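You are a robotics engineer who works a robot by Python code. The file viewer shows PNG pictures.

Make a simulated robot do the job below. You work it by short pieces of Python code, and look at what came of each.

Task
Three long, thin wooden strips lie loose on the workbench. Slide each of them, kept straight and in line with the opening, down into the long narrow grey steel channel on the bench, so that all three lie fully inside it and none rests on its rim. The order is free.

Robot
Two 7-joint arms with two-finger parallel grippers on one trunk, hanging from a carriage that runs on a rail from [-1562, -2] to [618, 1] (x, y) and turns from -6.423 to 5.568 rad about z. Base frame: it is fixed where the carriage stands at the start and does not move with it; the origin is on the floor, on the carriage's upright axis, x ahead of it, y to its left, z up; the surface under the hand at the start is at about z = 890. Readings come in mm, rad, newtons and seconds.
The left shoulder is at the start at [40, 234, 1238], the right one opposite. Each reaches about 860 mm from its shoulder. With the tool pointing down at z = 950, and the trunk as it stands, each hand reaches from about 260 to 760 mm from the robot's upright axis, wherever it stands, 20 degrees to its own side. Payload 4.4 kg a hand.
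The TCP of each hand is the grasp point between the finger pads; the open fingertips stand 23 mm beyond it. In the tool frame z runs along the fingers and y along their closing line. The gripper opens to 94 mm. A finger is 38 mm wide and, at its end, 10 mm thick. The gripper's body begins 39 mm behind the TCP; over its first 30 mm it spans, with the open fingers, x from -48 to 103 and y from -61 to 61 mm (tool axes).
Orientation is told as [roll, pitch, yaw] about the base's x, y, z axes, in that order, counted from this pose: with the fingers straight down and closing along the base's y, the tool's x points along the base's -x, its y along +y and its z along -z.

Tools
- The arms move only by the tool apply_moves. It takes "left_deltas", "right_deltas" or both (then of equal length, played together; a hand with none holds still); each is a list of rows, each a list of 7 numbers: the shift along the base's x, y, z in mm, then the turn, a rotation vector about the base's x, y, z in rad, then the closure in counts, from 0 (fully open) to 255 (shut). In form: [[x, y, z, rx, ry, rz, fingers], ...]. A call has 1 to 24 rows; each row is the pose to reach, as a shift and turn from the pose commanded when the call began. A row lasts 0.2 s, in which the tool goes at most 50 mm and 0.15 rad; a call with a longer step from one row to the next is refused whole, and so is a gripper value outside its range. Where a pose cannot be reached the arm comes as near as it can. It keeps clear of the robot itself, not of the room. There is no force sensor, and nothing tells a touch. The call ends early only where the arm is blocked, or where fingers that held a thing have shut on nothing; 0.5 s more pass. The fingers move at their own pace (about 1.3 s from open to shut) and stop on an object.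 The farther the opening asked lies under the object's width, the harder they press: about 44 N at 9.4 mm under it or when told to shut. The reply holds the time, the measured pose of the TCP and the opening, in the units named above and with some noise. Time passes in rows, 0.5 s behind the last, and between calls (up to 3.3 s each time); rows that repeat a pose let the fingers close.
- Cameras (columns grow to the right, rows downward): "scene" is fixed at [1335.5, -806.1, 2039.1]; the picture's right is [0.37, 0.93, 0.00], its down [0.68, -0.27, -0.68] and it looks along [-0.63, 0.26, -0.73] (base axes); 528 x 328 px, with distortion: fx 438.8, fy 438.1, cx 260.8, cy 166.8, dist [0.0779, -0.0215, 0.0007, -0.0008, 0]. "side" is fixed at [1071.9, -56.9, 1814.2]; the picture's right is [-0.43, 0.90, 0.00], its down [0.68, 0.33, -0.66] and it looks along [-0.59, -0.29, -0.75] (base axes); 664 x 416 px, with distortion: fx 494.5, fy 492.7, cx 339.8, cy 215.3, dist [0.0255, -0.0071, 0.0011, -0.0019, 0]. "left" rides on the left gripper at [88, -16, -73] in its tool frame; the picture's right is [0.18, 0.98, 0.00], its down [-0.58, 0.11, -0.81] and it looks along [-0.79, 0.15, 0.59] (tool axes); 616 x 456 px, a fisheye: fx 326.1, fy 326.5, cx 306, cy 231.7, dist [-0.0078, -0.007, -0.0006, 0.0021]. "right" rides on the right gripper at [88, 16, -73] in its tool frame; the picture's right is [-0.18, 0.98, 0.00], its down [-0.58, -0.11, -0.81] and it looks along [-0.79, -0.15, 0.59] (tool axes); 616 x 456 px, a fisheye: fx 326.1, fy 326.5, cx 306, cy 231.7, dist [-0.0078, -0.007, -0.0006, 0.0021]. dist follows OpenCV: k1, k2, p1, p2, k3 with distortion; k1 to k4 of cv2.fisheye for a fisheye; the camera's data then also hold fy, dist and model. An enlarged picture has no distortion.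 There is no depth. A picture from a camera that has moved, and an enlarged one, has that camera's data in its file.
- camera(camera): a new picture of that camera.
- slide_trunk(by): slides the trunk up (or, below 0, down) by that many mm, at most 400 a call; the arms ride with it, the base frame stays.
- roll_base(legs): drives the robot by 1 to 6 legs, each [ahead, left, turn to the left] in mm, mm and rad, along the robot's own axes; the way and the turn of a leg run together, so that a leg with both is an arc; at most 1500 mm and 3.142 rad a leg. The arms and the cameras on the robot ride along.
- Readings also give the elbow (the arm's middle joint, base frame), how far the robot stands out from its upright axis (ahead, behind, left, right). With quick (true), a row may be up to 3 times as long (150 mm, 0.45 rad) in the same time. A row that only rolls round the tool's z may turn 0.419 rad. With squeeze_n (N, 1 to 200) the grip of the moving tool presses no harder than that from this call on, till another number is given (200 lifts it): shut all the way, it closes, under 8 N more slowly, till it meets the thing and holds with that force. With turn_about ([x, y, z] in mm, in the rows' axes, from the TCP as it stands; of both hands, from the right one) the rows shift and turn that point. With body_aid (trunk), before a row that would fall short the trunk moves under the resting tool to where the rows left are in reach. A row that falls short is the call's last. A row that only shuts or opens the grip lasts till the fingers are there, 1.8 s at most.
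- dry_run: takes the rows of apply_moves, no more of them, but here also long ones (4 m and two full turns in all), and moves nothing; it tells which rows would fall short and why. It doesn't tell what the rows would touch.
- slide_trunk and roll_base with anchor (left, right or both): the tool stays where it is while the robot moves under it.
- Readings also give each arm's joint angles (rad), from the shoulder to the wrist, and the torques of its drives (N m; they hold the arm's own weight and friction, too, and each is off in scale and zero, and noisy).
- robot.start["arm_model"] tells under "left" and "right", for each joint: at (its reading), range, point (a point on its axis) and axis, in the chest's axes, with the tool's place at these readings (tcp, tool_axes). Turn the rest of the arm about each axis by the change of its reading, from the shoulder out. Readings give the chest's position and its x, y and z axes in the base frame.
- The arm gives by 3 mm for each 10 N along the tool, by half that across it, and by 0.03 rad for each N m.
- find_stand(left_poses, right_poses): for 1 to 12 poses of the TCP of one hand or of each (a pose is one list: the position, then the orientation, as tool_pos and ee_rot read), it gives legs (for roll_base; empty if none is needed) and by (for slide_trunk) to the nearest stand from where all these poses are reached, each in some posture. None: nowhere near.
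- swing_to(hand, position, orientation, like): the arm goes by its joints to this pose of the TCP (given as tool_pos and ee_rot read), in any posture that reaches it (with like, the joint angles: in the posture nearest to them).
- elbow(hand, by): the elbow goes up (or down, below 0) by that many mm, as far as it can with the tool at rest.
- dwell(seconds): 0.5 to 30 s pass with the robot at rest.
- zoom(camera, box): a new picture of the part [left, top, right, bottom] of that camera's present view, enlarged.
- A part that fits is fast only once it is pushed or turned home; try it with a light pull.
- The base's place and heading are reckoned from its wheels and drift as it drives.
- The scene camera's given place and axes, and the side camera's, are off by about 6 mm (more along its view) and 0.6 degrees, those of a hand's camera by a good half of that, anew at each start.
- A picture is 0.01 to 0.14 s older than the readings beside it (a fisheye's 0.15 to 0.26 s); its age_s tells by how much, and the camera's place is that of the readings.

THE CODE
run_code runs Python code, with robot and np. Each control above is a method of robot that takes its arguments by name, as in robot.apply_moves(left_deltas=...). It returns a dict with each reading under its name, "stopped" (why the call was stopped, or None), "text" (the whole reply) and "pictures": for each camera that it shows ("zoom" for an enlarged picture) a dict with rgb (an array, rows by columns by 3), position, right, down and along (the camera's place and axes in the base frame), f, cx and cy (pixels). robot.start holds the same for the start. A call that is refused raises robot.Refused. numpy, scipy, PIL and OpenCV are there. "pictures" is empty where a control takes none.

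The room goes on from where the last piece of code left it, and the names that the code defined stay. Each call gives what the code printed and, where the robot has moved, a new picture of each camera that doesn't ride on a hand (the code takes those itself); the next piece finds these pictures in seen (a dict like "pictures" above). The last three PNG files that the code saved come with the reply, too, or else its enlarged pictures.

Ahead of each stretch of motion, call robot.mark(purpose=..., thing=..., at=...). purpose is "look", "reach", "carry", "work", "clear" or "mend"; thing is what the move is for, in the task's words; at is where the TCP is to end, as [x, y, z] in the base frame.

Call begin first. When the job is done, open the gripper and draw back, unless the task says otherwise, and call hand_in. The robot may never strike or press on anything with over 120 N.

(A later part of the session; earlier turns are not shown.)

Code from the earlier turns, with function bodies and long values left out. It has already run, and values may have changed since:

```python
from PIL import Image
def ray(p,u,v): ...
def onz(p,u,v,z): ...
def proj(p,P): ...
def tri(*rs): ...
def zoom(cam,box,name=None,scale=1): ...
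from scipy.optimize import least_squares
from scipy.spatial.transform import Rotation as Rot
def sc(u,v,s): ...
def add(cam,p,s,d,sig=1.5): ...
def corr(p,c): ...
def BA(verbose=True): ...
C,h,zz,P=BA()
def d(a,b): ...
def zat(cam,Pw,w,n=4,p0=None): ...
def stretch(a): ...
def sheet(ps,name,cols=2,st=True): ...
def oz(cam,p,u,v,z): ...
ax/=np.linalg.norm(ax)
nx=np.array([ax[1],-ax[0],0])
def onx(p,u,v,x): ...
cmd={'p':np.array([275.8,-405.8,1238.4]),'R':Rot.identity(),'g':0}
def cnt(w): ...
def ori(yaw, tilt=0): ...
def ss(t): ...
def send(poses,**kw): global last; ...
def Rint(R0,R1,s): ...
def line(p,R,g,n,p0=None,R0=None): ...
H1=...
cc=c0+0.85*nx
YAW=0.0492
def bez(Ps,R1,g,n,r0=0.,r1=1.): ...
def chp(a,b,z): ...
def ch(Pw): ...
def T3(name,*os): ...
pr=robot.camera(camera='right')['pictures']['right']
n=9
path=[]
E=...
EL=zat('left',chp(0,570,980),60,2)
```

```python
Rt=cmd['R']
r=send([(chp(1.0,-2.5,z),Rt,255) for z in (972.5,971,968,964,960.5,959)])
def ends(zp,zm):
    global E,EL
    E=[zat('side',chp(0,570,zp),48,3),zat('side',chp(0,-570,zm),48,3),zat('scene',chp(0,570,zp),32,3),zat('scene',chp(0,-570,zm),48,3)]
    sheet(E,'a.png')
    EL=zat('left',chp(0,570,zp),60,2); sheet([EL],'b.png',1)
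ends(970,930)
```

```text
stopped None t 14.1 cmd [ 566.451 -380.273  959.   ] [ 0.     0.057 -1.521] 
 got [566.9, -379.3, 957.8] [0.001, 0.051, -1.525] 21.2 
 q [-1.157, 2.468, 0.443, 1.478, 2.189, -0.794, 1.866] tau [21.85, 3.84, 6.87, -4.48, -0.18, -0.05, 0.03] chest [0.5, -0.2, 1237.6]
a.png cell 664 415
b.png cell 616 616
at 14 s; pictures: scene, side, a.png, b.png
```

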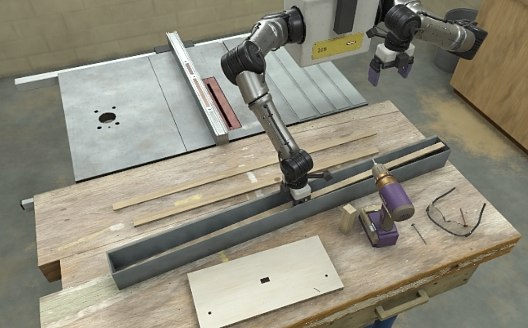

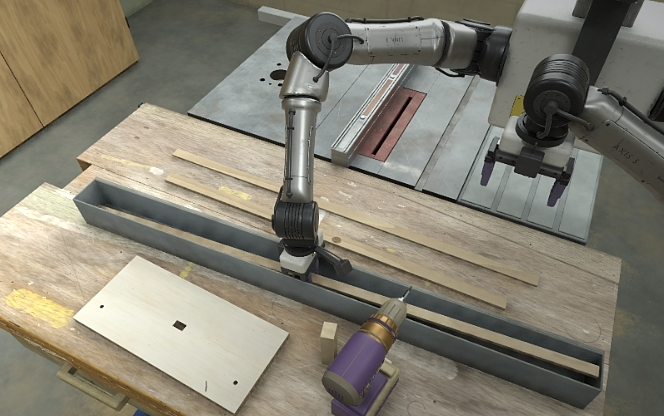

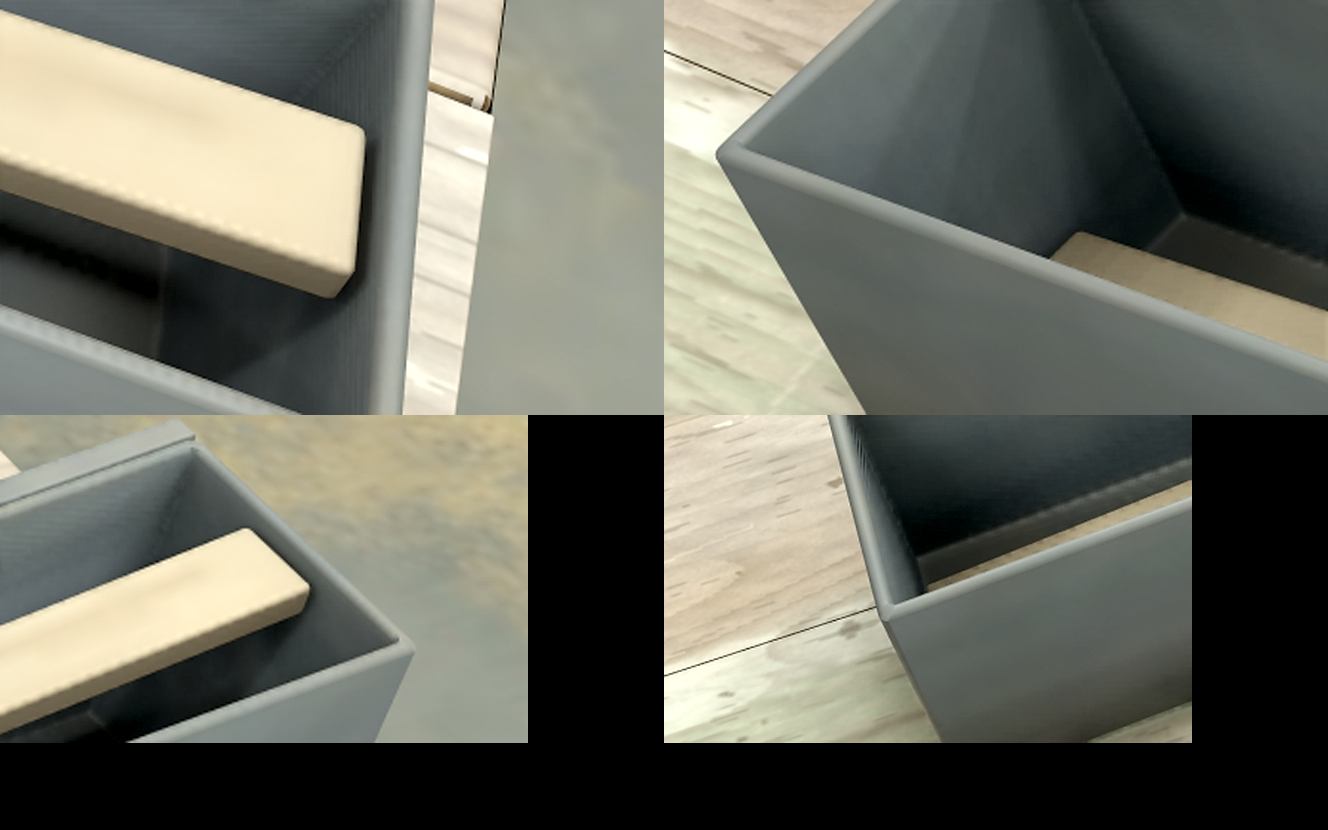

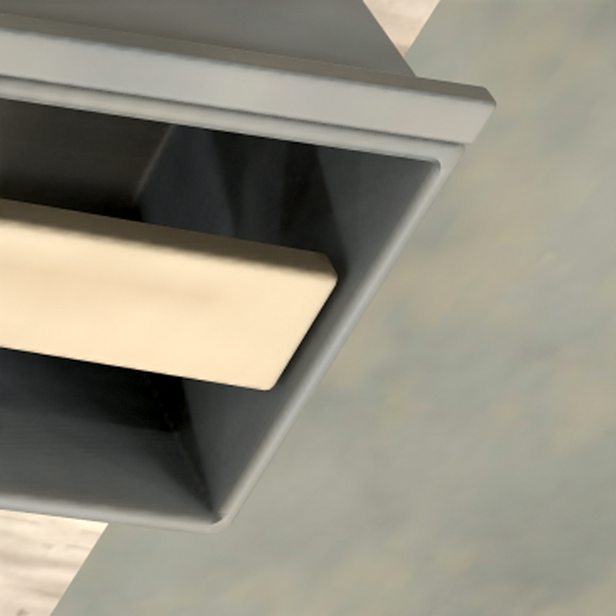

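```python
T3('+y far',('side',E[0],366,128),('scene',E[2],246,526-415),('left',EL,339,277))
T3('+y near',('side',E[0],354,274),('scene',E[2],311,587-415),('left',EL,269,391))
r=send(line(chp(1.0,-1.6,944),ori(YAW+0.001,0.0),255,6))
ends(930,930)
def hand():
    global H1,pr
    tp=np.array(last['right_tool_pos'])
    pr=robot.camera(camera='right')['pictures']['right']
    H1=[zat('side',tp+[10,0,25],90,2),zat('scene',tp+[10,0,25],60,2),pr]
    sheet(H1,'c.png',st=False)
hand()
```

```text
+y far [-11.916 572.633 973.023] [0.3, 0.3, 0.3]
+y near [  9.608 572.533 973.21 ] [0.2, 0.2, 0.2]
stopped None t 15.7 cmd [ 566.407 -379.374  944.   ] [ 0.     0.    -1.521] 
 got [567.1, -378.5, 944.0] [0.002, 0.002, -1.525] 21.2 
 q [-1.157, 2.552, 0.34, 1.473, 2.244, -0.716, 1.864] tau [21.93, 3.9, 5.55, -4.43, -0.09, -0.08, 0.03] chest [0.5, -0.2, 1238.0]
a.png cell 664 415
b.png cell 616 616
c.png cell 664 456
at 16 s; pictures: scene, side, a.png, b.png, c.png
```

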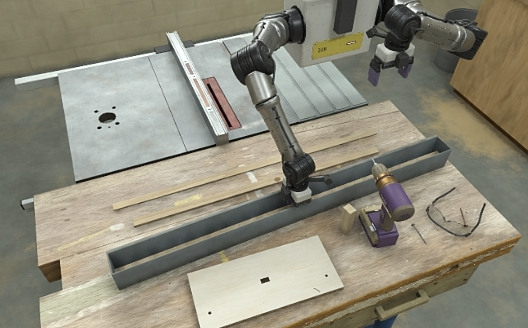

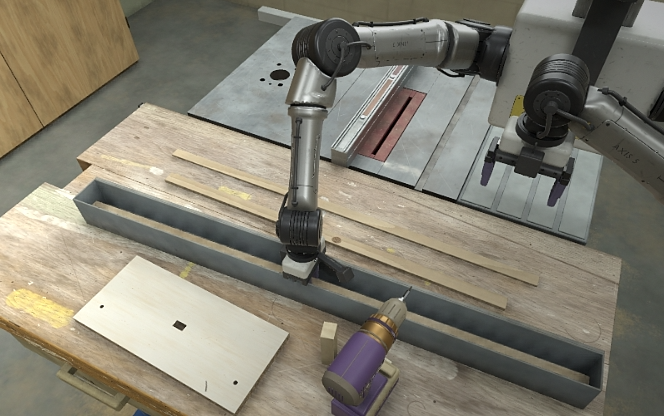

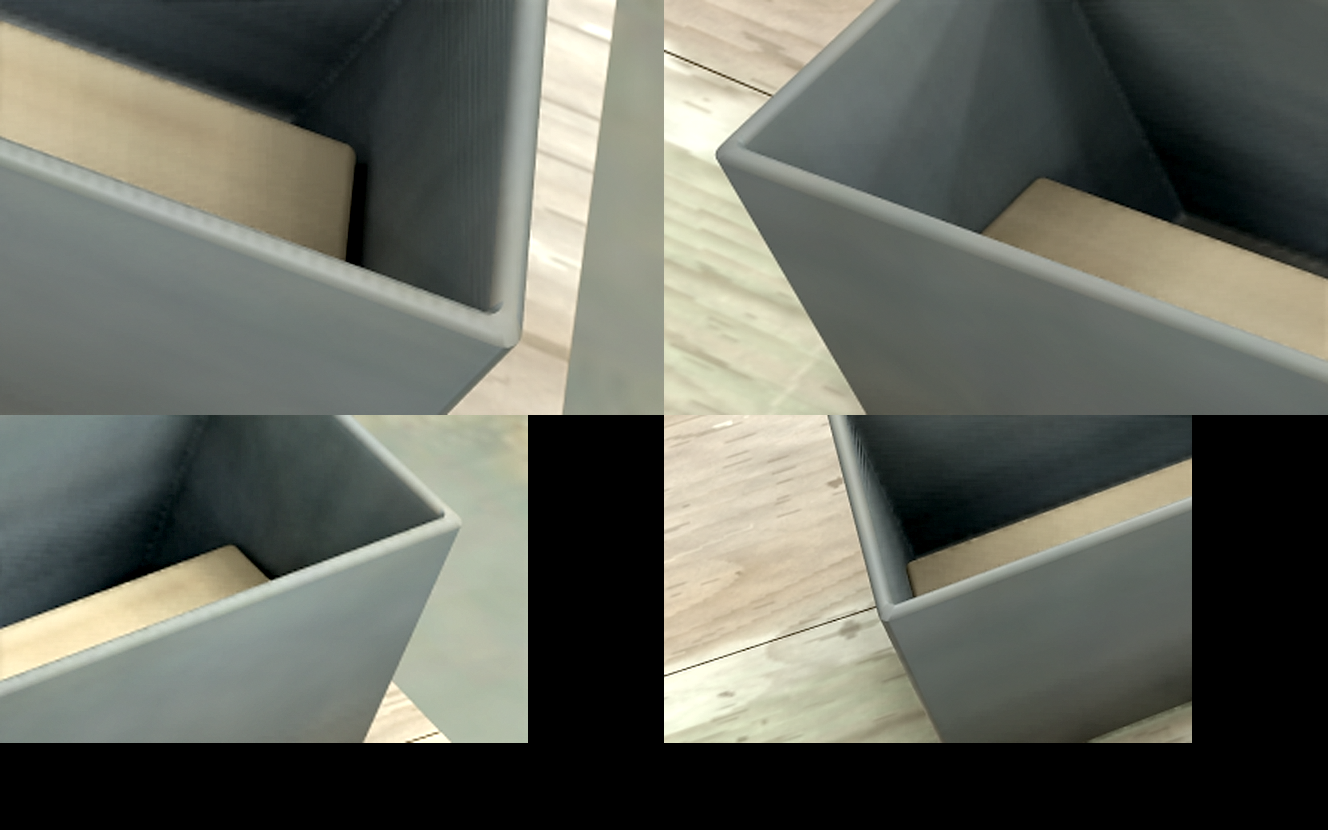

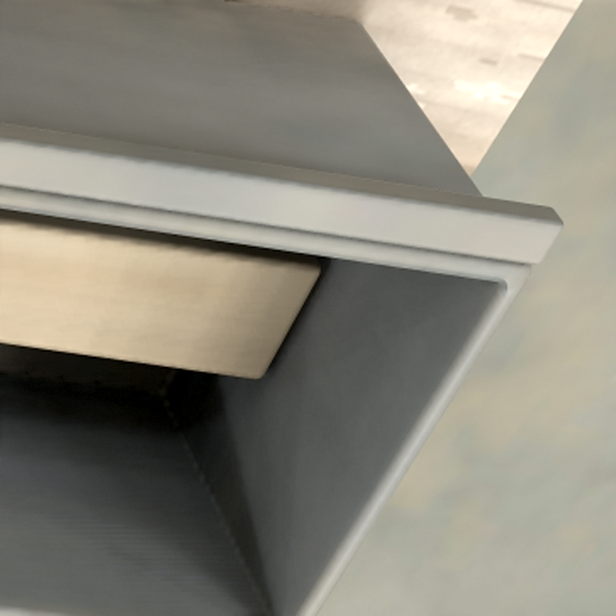

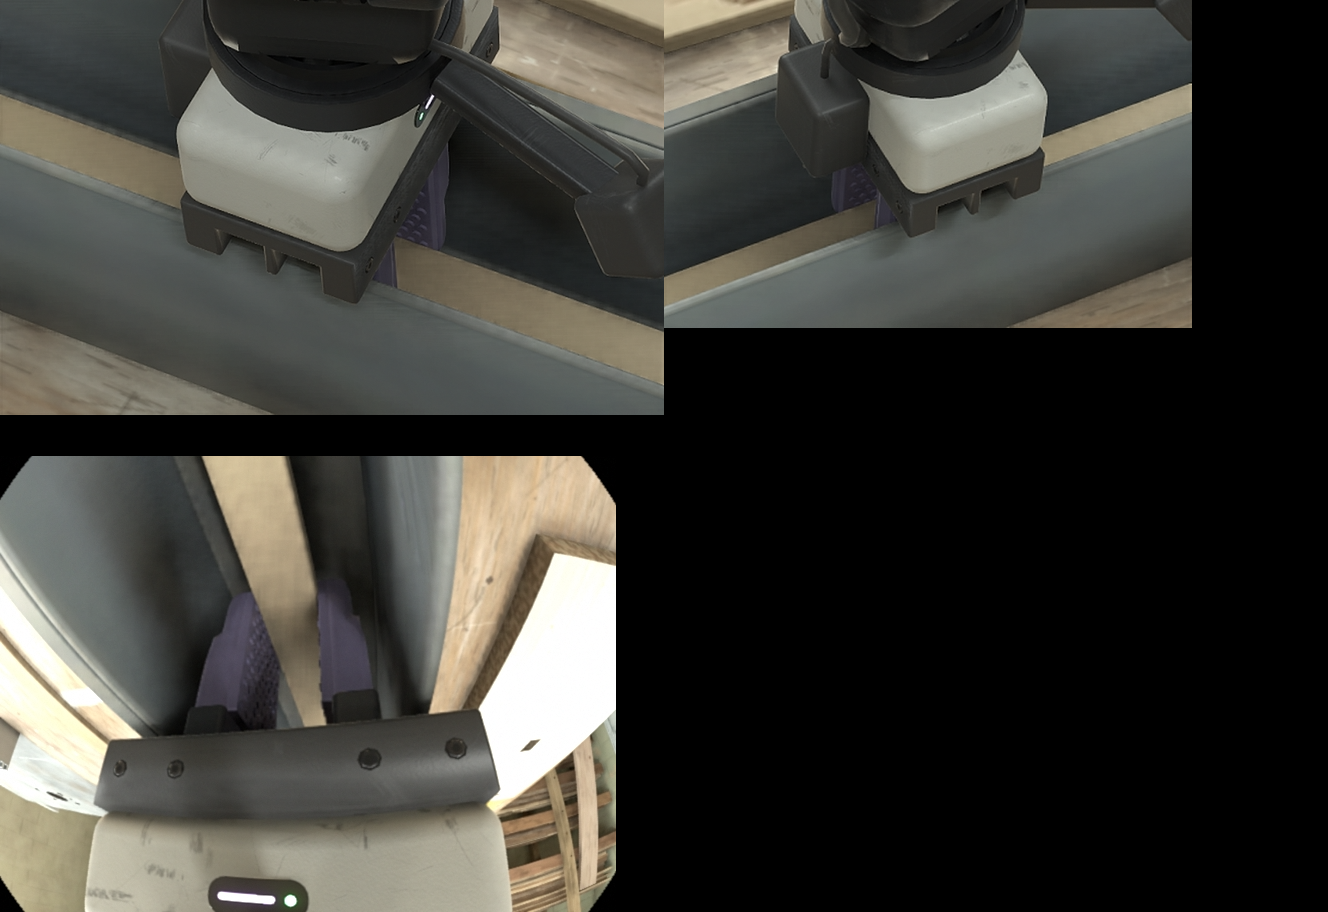

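```python
robot.mark(purpose='clear',thing='longest wooden strip',at=list(chp(1,-1.6,1030)))
r=send([(cmd['p'],cmd['R'],cnt(28))])
ends(905,905)
prs=[robot.camera(camera='right')['pictures']['right'] for i in range(3)]
pr=prs[-1]
Image.fromarray((255*(np.mean([p['rgb'] for p in prs],0)/255)**0.65).astype(np.uint8)).resize((1232,912),Image.BICUBIC).save('c.png')
```

```text
stopped None t 16.6 cmd [ 566.407 -379.374  944.   ] [ 0.     0.    -1.521] 
 got [566.9, -378.7, 944.0] [0.002, 0.002, -1.525] 28.1 
 q [-1.157, 2.552, 0.34, 1.475, 2.243, -0.716, 1.866] tau [21.61, 2.92, 5.92, -4.91, -0.22, -0.02, 0.02] chest [0.5, -0.3, 1238.0]
a.png cell 664 415
b.png cell 616 616
at 17 s; pictures: scene, side, a.png, b.png, c.png
```

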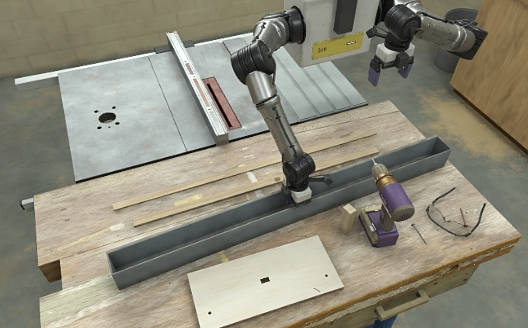

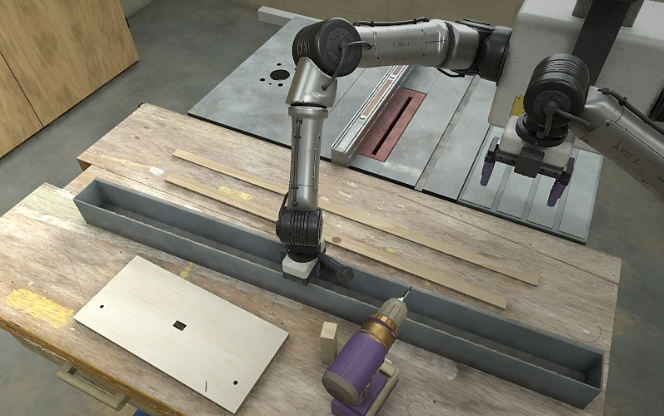

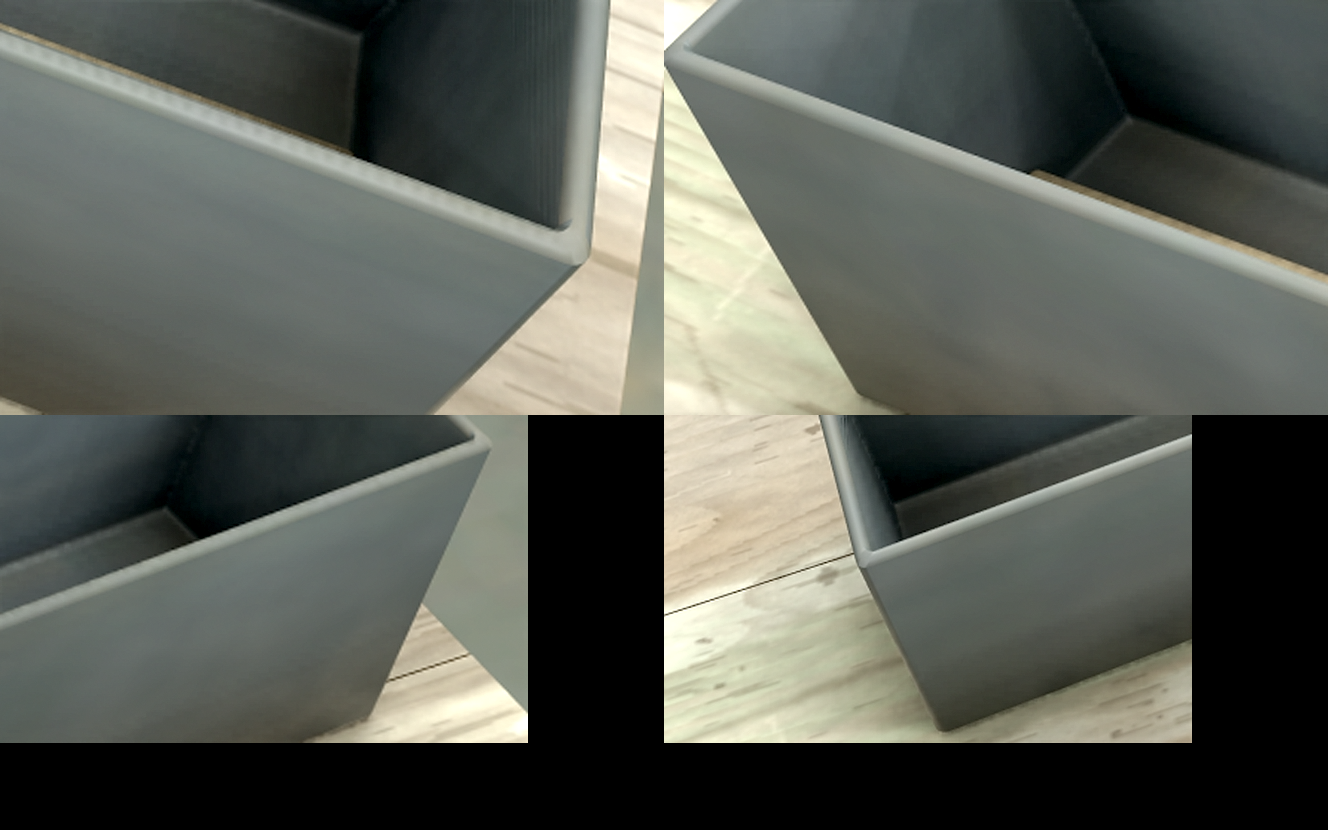

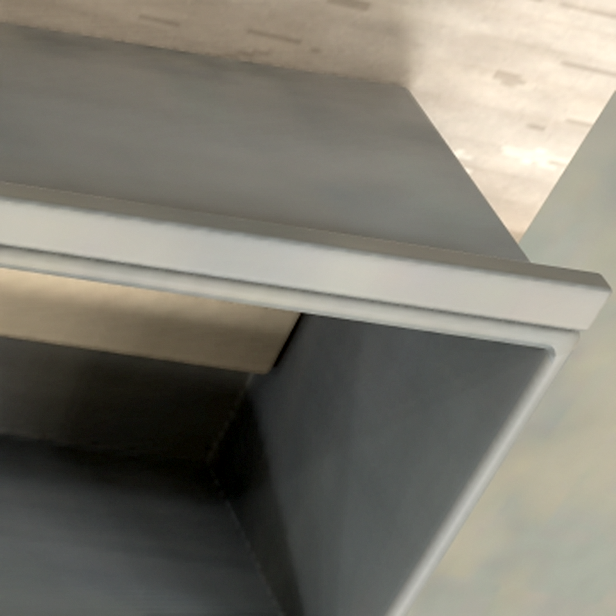

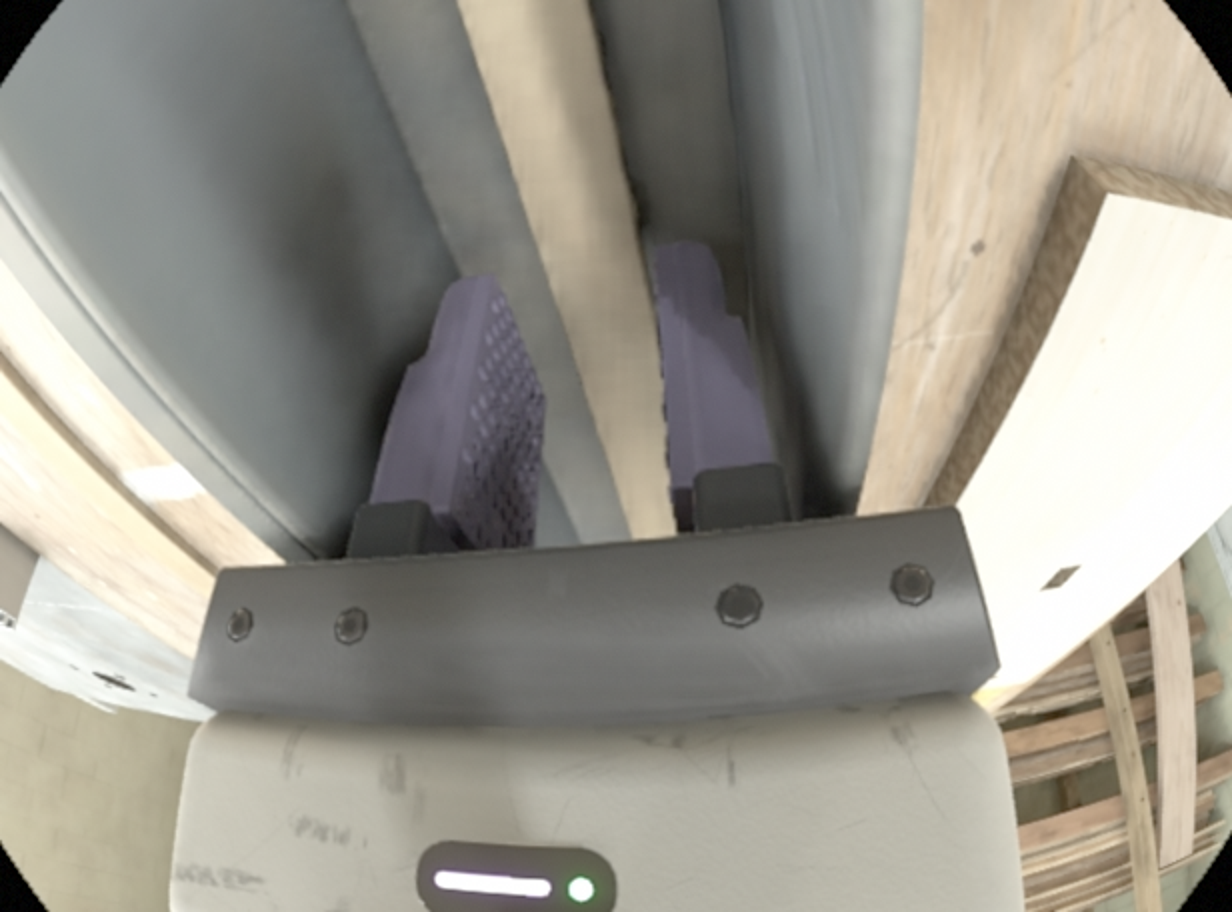

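```python
Rt_=Rot.from_euler('xyz',last['right_ee_rot']).as_matrix()@np.diag([-1,1,-1.]); tp=np.array(last['right_tool_pos'])
pt=dict(pr); pt['position']=Rt_.T@(pr['position']-tp)
for a in('right','down','along'): pt[a]=Rt_.T@pr[a]
pt['position']=np.array([88,16,-73.])
tl=np.array([[26.1,-39.2,-47.7],[26.1,-21.5,-47.7],[26.1,21.5,-47.7],[26.1,39.2,-47.7],[18.2,25.5,23],[18.2,-25.5,23],[18.2,47.5,23],[18.2,-47.5,23]])
px=np.array([sc(*q,2) for q in [(238,623),(350,625),(739,605),(912,583),(716,240),(442,286)]]+[(418,115),(172,154)])
s=least_squares(lambda c:np.r_[(proj(corr(pt,c),tl)-px).ravel(),c[:3]/3,c[3:]/0.005],np.zeros(6)); CH=s.x; print(CH,s.fun)
def handcam(rd):
    Rt_=Rot.from_euler('xyz',rd['right_ee_rot']).as_matrix()@np.diag([-1,1,-1.]); q=corr(pt,CH)
    q['position']=np.array(rd['right_tool_pos'])+Rt_@q['position']
    for a in('right','down','along'): q[a]=Rt_@q[a]
    return q
q=handcam(last); print('tcp',ch(tp))
for n,(u,v,z) in {'floorL':(347,0,894),'floorL2':(455,265,894),'floorR':(720,0,894),'floorR2':(745,220,894),'stripL':(457,0,902),'stripR':(586,0,902),'rimR outer':(902,280,976),'rimR outer2':(862,500,976),'groove':(150,405,976),'groove2':(300,548,976)}.items(): print(n,ch(onz(q,*sc(u,v,2),z)))
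from math import comb
def bz(Ps,k=300):
    Ps=np.array(Ps,float); t=np.linspace(0,1,k)[:,None]; m=len(Ps)-1
    return sum(comb(m,i)*(1-t)**(m-i)*t**i*Ps[i] for i in range(m+1))
def along(B,R1,g,n,r0=0.,r1=1.):
    s=np.r_[0,np.cumsum(np.linalg.norm(np.diff(B,axis=0),axis=1))]; s/=s[-1]; out=[]
    for i in range(1,n+1):
        u=ss(i/n); p=np.array([np.interp(u,s,B[:,k]) for k in range(3)])
        out.append((p,Rint(cmd['R'],R1,ss((u-r0)/(r1-r0))),g(u,p) if callable(g) else g))
    return out
def out_and_reach(g,yaw):
    p0=cmd['p']; p1=np.array([p0[0],p0[1],1010.]); p2=g+[0,0,30]; g0=cmd['g']
    B=np.vstack([bz([p0,p1]),bz([p1,p1+[0,0,50],p2+[0,0,130],p2]),bz([p2,g])])
    return along(B,ori(yaw),lambda u,p: g0 if u<0.22 else cnt(54),20,0.25,0.8)
g3=np.array([417.3,-426.2,914.])
path=out_and_reach(g3,0.0035)
print(np.array([[*p,g] for p,_,g in path]))
```

```text
[-2.555  4.074 -0.246  0.003  0.001  0.001] [ 0.257  0.433 -0.042  0.046  0.217 -0.244  0.242  0.148 -0.612  0.777
  0.218 -0.464 -0.509 -0.077 -0.086 -0.703 -0.852  1.358 -0.082  0.615
  0.22   0.23 ]
tcp [  1.526  -0.951 944.   ]
floorL [-31.123  71.272 894.   ]
floorL2 [-31.457   3.642 894.   ]
floorR [ 35.5    54.139 894.   ]
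floorR2 [ 35.908   3.313 894.   ]
stripL [ -8.897  65.238 902.   ]
stripR [ 12.343  59.608 902.   ]
rimR outer [ 39.667  49.852 976.   ]
rimR outer2 [ 39.798  15.965 976.   ]
groove [-38.747  49.922 976.   ]
groove2 [-37.373  17.149 976.   ]
[[ 566.407 -379.374  946.398  179.043]
 [ 566.407 -379.374  953.263  179.043]
 [ 566.407 -379.374  964.097  179.043]
 [ 566.407 -379.374  978.404  179.043]
 [ 566.407 -379.374  995.689  179.043]
 [ 565.807 -379.562 1015.407  179.043]
 [ 553.907 -383.299 1032.675  108.511]
 [ 533.921 -389.576 1042.446  108.511]
 [ 511.101 -396.742 1045.92   108.511]
 [ 487.659 -404.104 1043.672  108.511]
 [ 465.399 -411.095 1035.677  108.511]
 [ 446.302 -417.092 1022.157  108.511]
 [ 432.093 -421.554 1004.414  108.511]
 [ 423.237 -424.336  984.798  108.511]
 [ 418.809 -425.726  965.611  108.511]
 [ 417.359 -426.181  948.404  108.511]
 [ 417.3   -426.2    934.097  108.511]
 [ 417.3   -426.2    923.263  108.511]
 [ 417.3   -426.2    916.398  108.511]
 [ 417.3   -426.2    914.     108.511]]
at 17 s; pictures: none, as the robot has not moved
```

```python
robot.mark(purpose='reach',thing='shortest wooden strip',at=list(g3))
r=send(out_and_reach(g3,0.002))
hand()
```

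```text
stopped None t 20.9 cmd [ 417.3 -426.2  914. ] [ 0.     0.    -1.569] 
 got [417.8, -425.9, 913.1] [0.006, 0.001, -1.568] 54.0 
 q [-0.99, 2.264, 0.148, 1.923, 1.686, -0.574, 2.279] tau [15.8, 7.1, 5.65, -1.83, -0.25, 0.01, 0.07] chest [-0.4, -0.1, 1238.8]
c.png cell 664 456
at 21 s; pictures: scene, side, c.png
```

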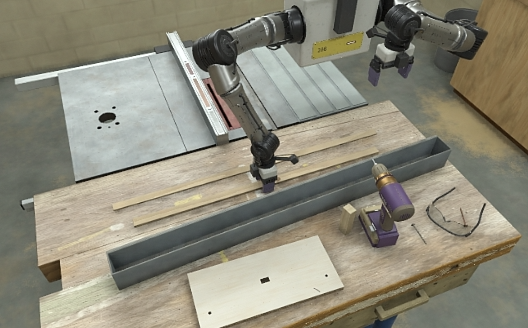

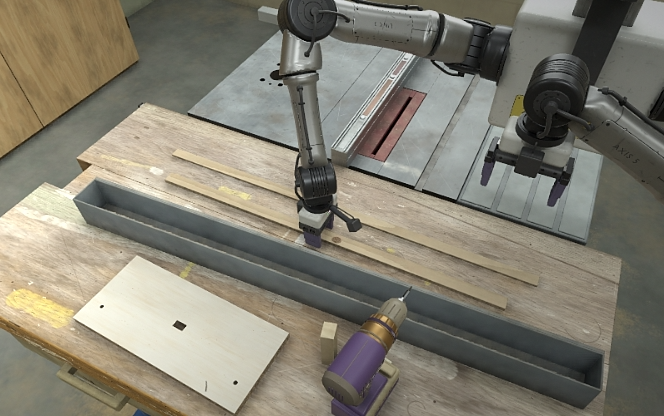

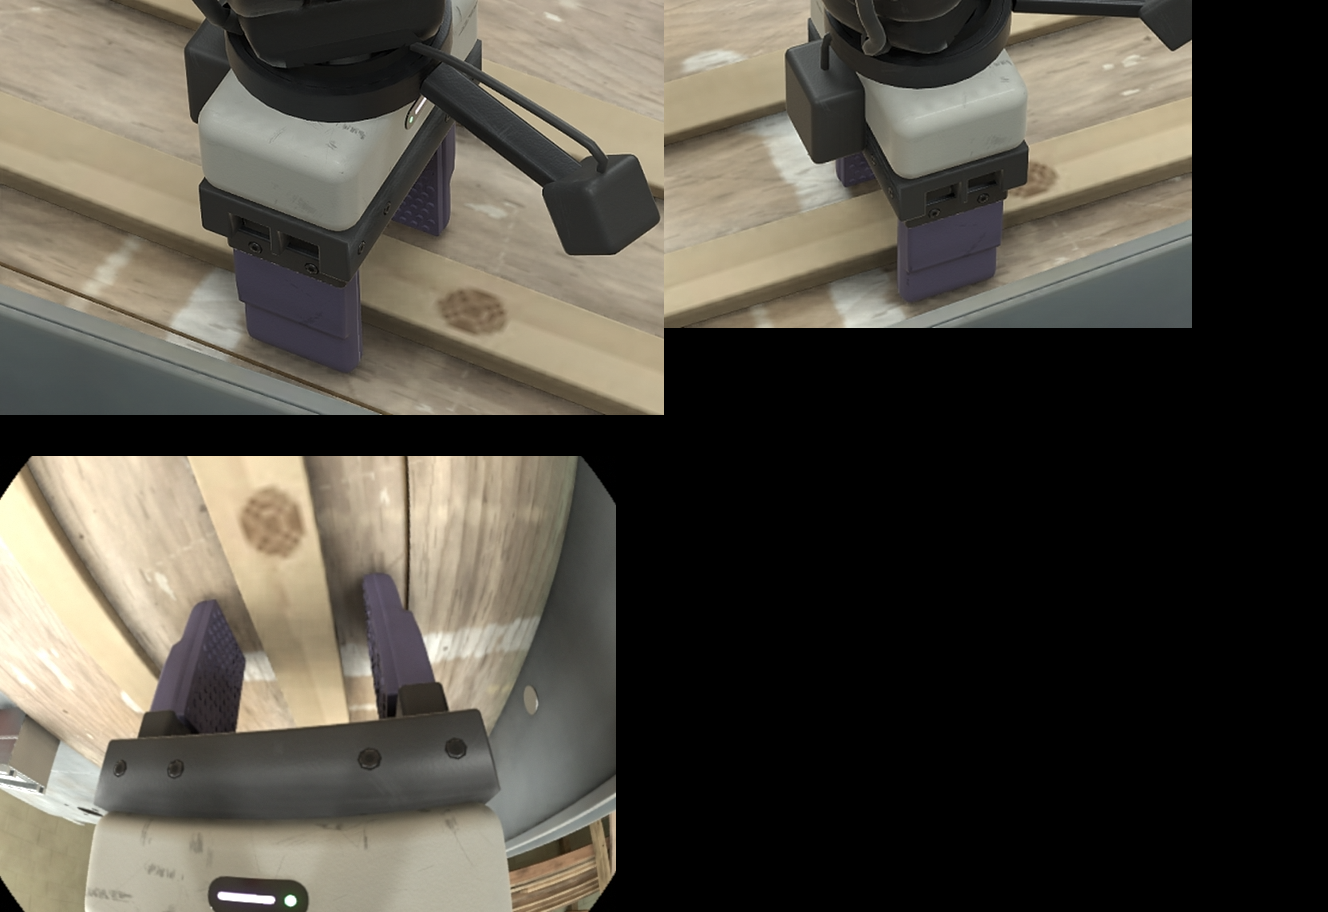

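```python
r=send([(g3,cmd['R'],255)])
assert 24<r['right_opening']<31
hov=chp(1.2,-15,1010)
robot.mark(purpose='carry',thing='shortest wooden strip into the steel channel',at=list(chp(1.2,-15,943)))
B=np.vstack([bz([g3,g3+[0,0,30]]),bz([g3+[0,0,30],g3+[0,0,160],hov+[0,0,60],hov])])
path=along(B,ori(YAW+0.002),255,16,0.2,0.8)
print(np.array([p for p,_,_ in path]))
r=send(path)
E=[zat('side',chp(0,433,985),80,2),zat('side',chp(0,-463,985),56,2),zat('scene',chp(0,433,985),48,2),zat('scene',chp(0,-463,985),56,2)]
sheet(E,'a.png'); hand()
```

```text
stopped None t 22.1 cmd [ 417.3 -426.2  914. ] [ 0.     0.    -1.569] 
 got [417.8, -426.0, 913.4] [0.006, 0.001, -1.568] 29.2 
 q [-0.988, 2.264, 0.148, 1.923, 1.686, -0.574, 2.279] tau [15.47, 6.45, 5.74, -2.1, -0.26, -0.1, 0.05] chest [-0.4, -0.2, 1238.8]
[[ 417.3   -426.2    917.017]
 [ 417.3   -426.2    925.544]
 [ 417.3   -426.2    938.794]
 [ 417.744 -426.101  955.967]
 [ 420.759 -425.428  976.044]
 [ 428.049 -423.802  997.43 ]
 [ 440.867 -420.943 1017.756]
 [ 459.121 -416.871 1034.308]
 [ 481.065 -411.976 1045.199]
 [ 504.237 -406.807 1049.931]
 [ 526.305 -401.885 1048.851]
 [ 545.129 -397.686 1042.635]
 [ 558.564 -394.689 1032.506]
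 [ 565.326 -393.181 1021.31 ]
 [ 567.137 -392.777 1013.013]
 [ 567.266 -392.748 1010.   ]]
stopped None t 25.8 cmd [ 567.266 -392.748 1010.   ] [ 0.    0.   -1.52] 
 got [568.2, -392.5, 1009.5] [0.0, 0.002, -1.521] 29.2 
 q [-1.052, 2.443, 0.445, 1.504, 2.14, -0.902, 1.892] tau [20.95, 4.56, 7.21, -4.55, -0.25, 0.07, 0.08] chest [-0.5, -0.2, 1238.3]
a.png cell 664 415
c.png cell 664 456
at 26 s; pictures: scene, side, a.png, c.png
```

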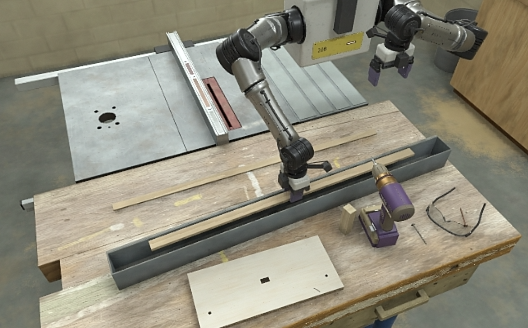

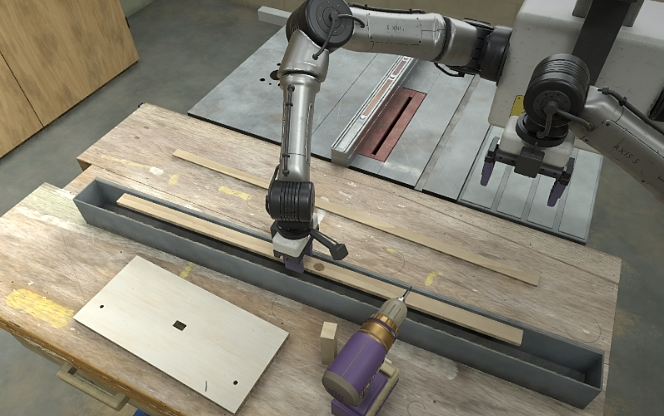

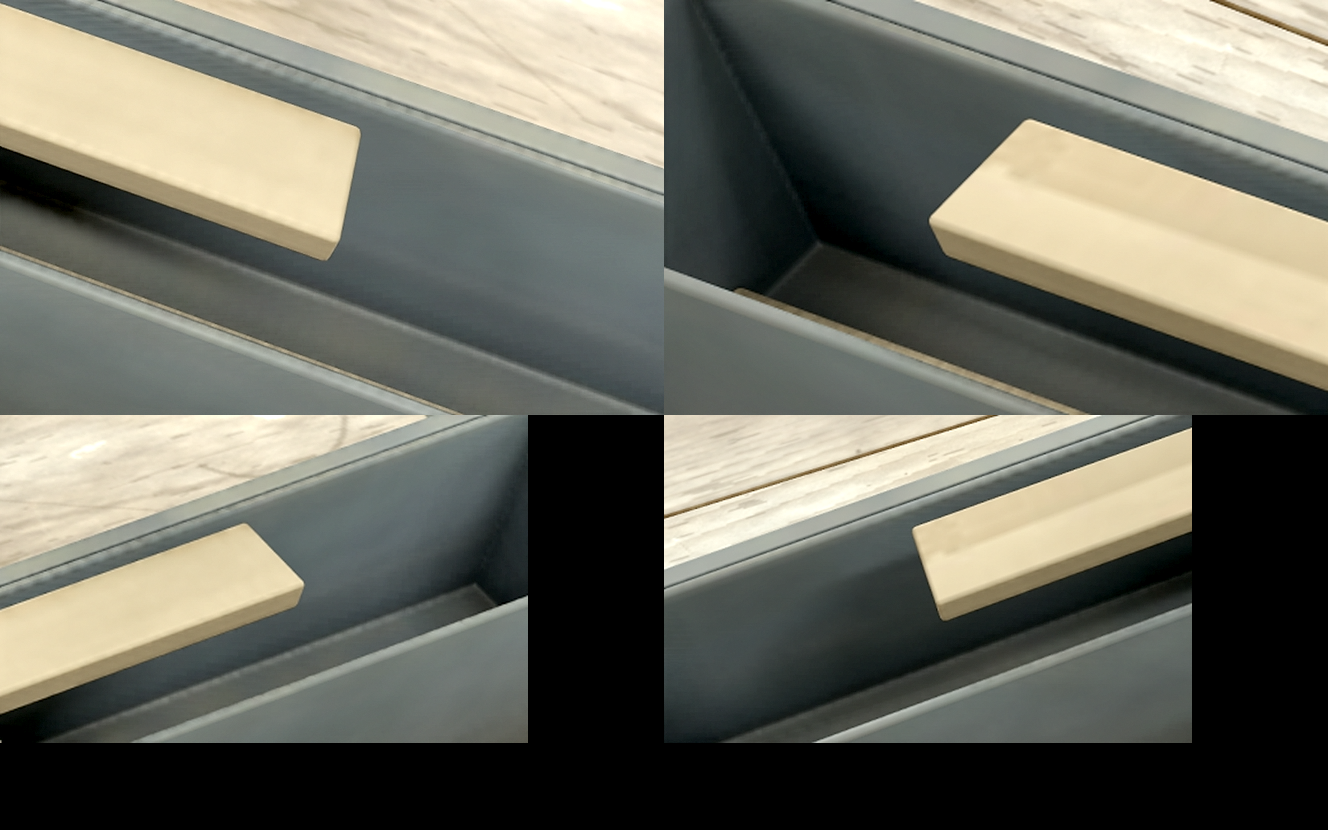

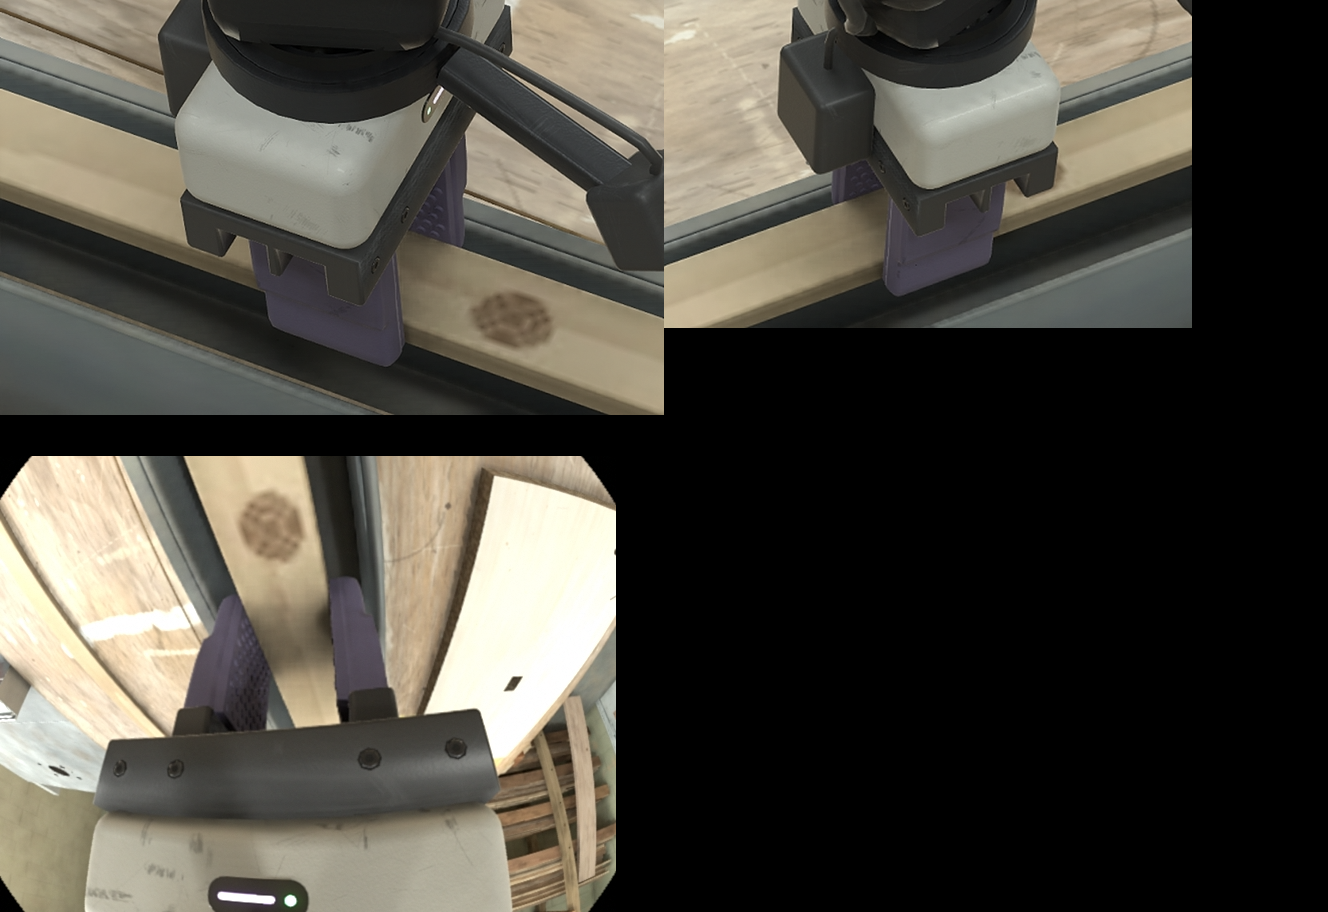

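```python
a=T3('+y far',('side',E[0],361,128),('scene',E[2],246,522-415))
b=T3('+y near',('side',E[0],340,241),('scene',E[2],305,583-415))
c=T3('-y far',('side',E[1],1027-664,118),('scene',E[3],911-664,529-415))
d_=T3('-y near',('side',E[1],928-664,220),('scene',E[3],936-664,604-415))
ep,em=(a+b)/2,(c+d_)/2; print(ep,em)
dy=(ep[0]-em[0])/897; dt=-(ep[2]-em[2])/897; print(dy,dt)
assert abs(dy)<.015 and abs(dt)<.015 and abs(ep[0]+em[0])<5
r=send(line(chp(0.7,-15,943),ori(YAW+0.002+dy,dt),255,9))
hand(); print(ch(np.array(r['right_tool_pos'])))
Image.fromarray((255*(pr['rgb']/255)**0.65).astype(np.uint8)).resize((1232,912),Image.BICUBIC).save('b.png')
```

```text
+y far [-14.03  433.641 997.507] [0.0, 0.0]
+y near [ 14.664 434.045 996.827] [0.1, 0.1]
-y far [ -14.59  -463.655  994.215] [0.4, 0.4]
-y near [  14.325 -463.661  993.947] [0.2, 0.2]
[  0.317 433.843 997.167] [  -0.133 -463.658  994.081]
0.0005010962185448268 -0.00343967779069698
stopped None t 28.0 cmd [ 566.766 -392.772  943.   ] [ 0.    -0.003 -1.519] 
 got [566.2, -394.0, 943.4] [0.0, 0.002, -1.521] 29.2 
 q [-1.161, 2.536, 0.332, 1.45, 2.258, -0.726, 1.82] tau [21.75, 3.75, 5.96, -4.68, -0.25, 0.04, 0.04] chest [-0.5, 0.2, 1237.8]
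c.png cell 664 456
[  0.074 -16.198 943.4  ]
at 28 s; pictures: scene, side, c.png, b.png
```

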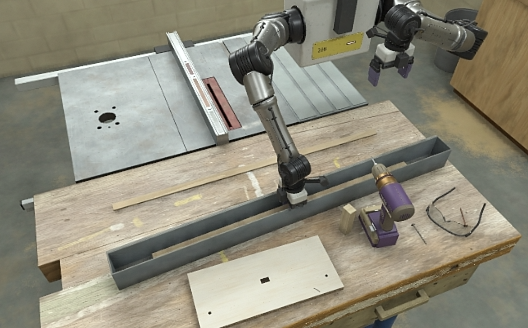

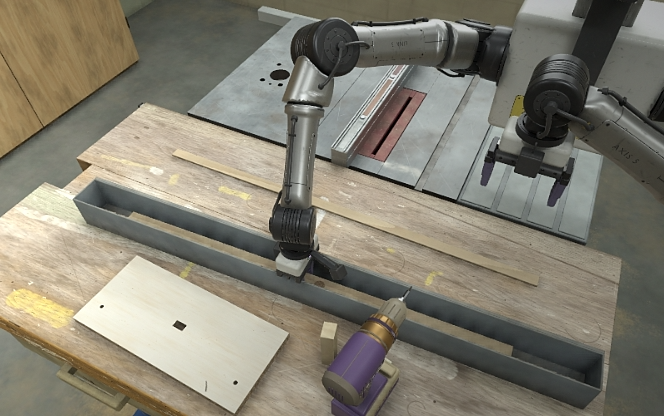

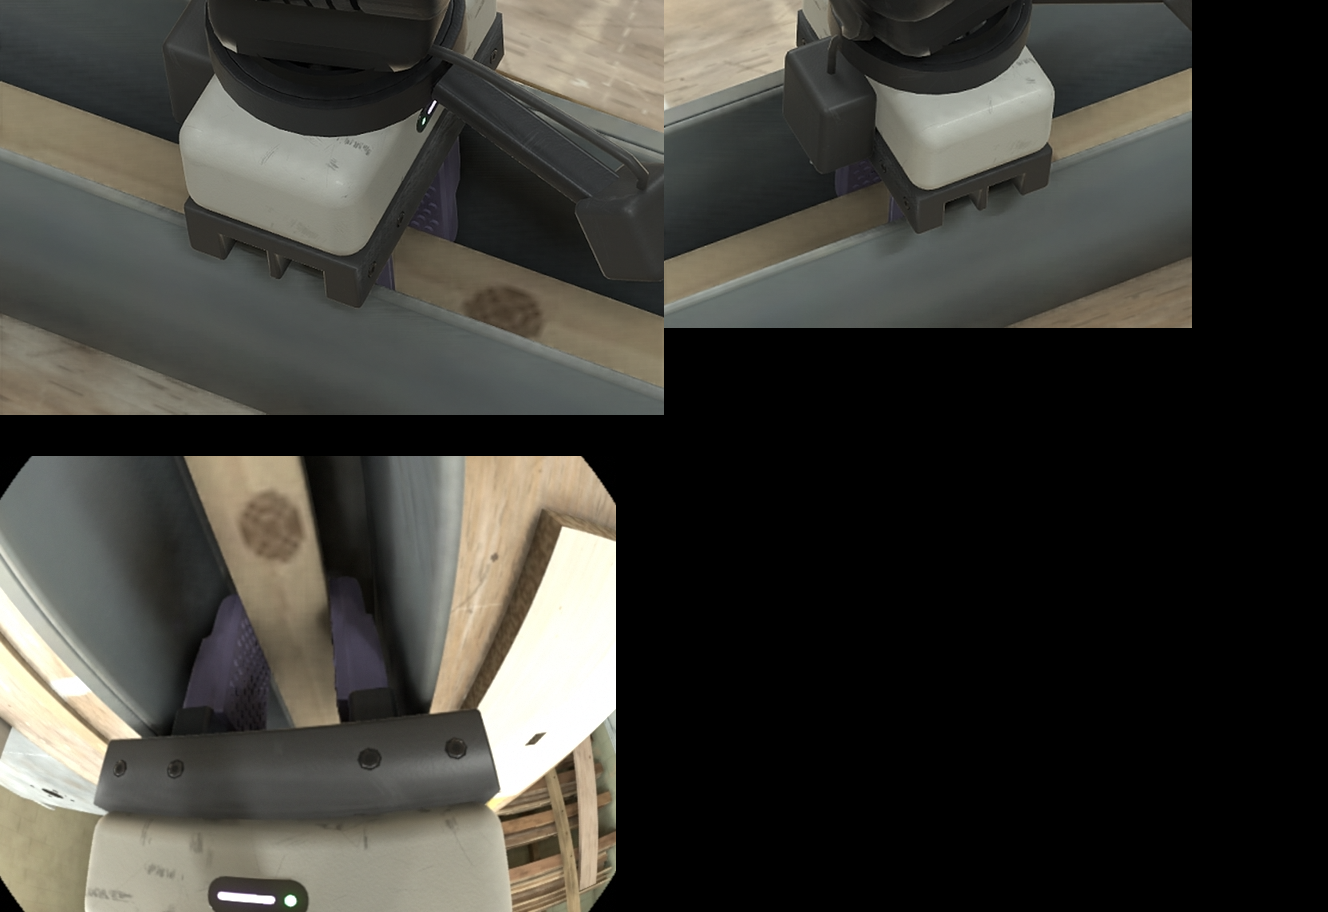

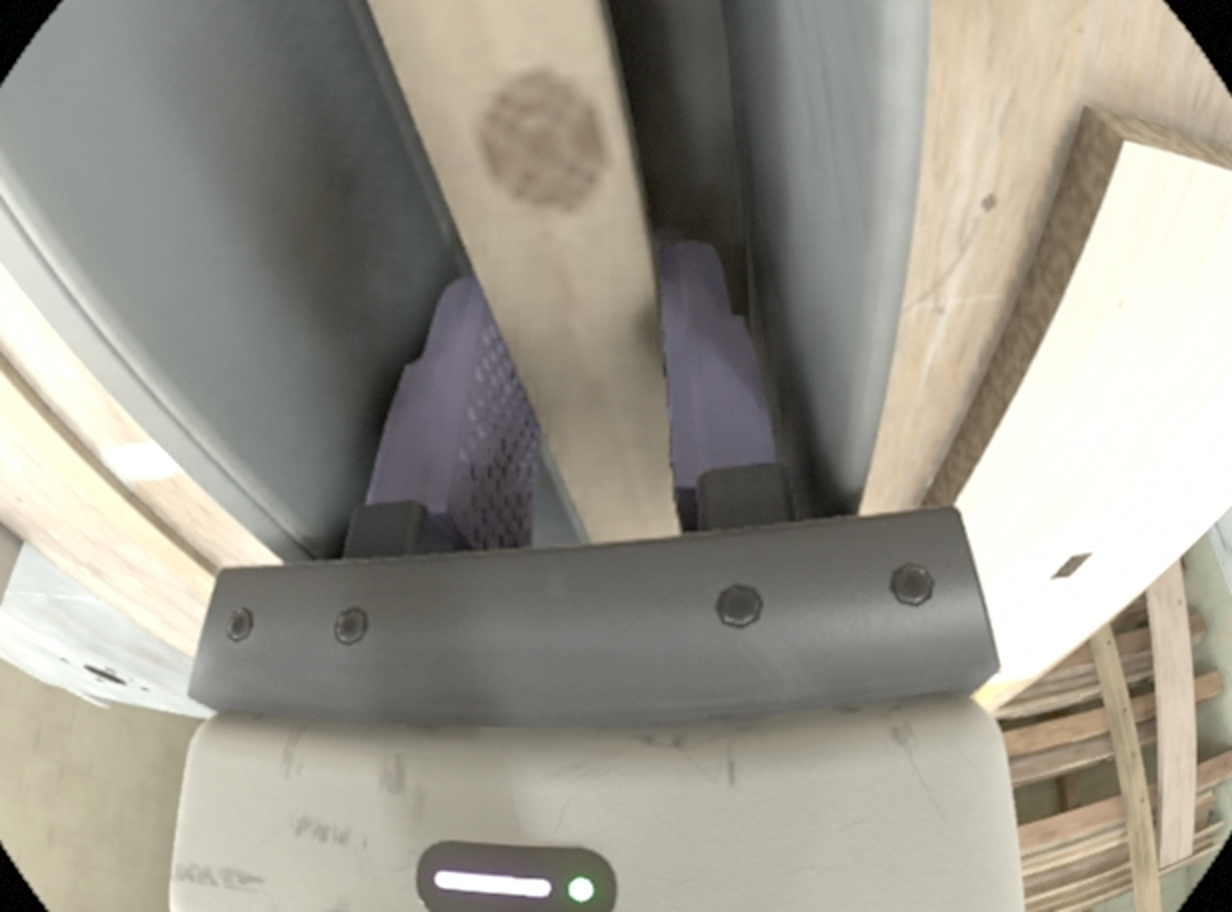

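```python
robot.mark(purpose='clear',thing='shortest wooden strip',at=list(chp(0.7,-15,1030)))
r=send([(cmd['p'],cmd['R'],cnt(33.2))])
hand()
Image.fromarray((255*(pr['rgb']/255)**0.65).astype(np.uint8)).resize((1232,912),Image.BICUBIC).save('b.png')
```

```text
stopped None t 28.7 cmd [ 566.766 -392.772  943.   ] [ 0.    -0.003 -1.519] 
 got [566.4, -393.7, 943.4] [0.0, 0.002, -1.521] 33.0 
 q [-1.161, 2.536, 0.332, 1.45, 2.258, -0.724, 1.822] tau [21.79, 3.42, 5.75, -4.41, -0.16, -0.07, 0.0] chest [-0.4, 0.2, 1237.8]
c.png cell 664 456
at 29 s; pictures: scene, side, c.png, b.png
```

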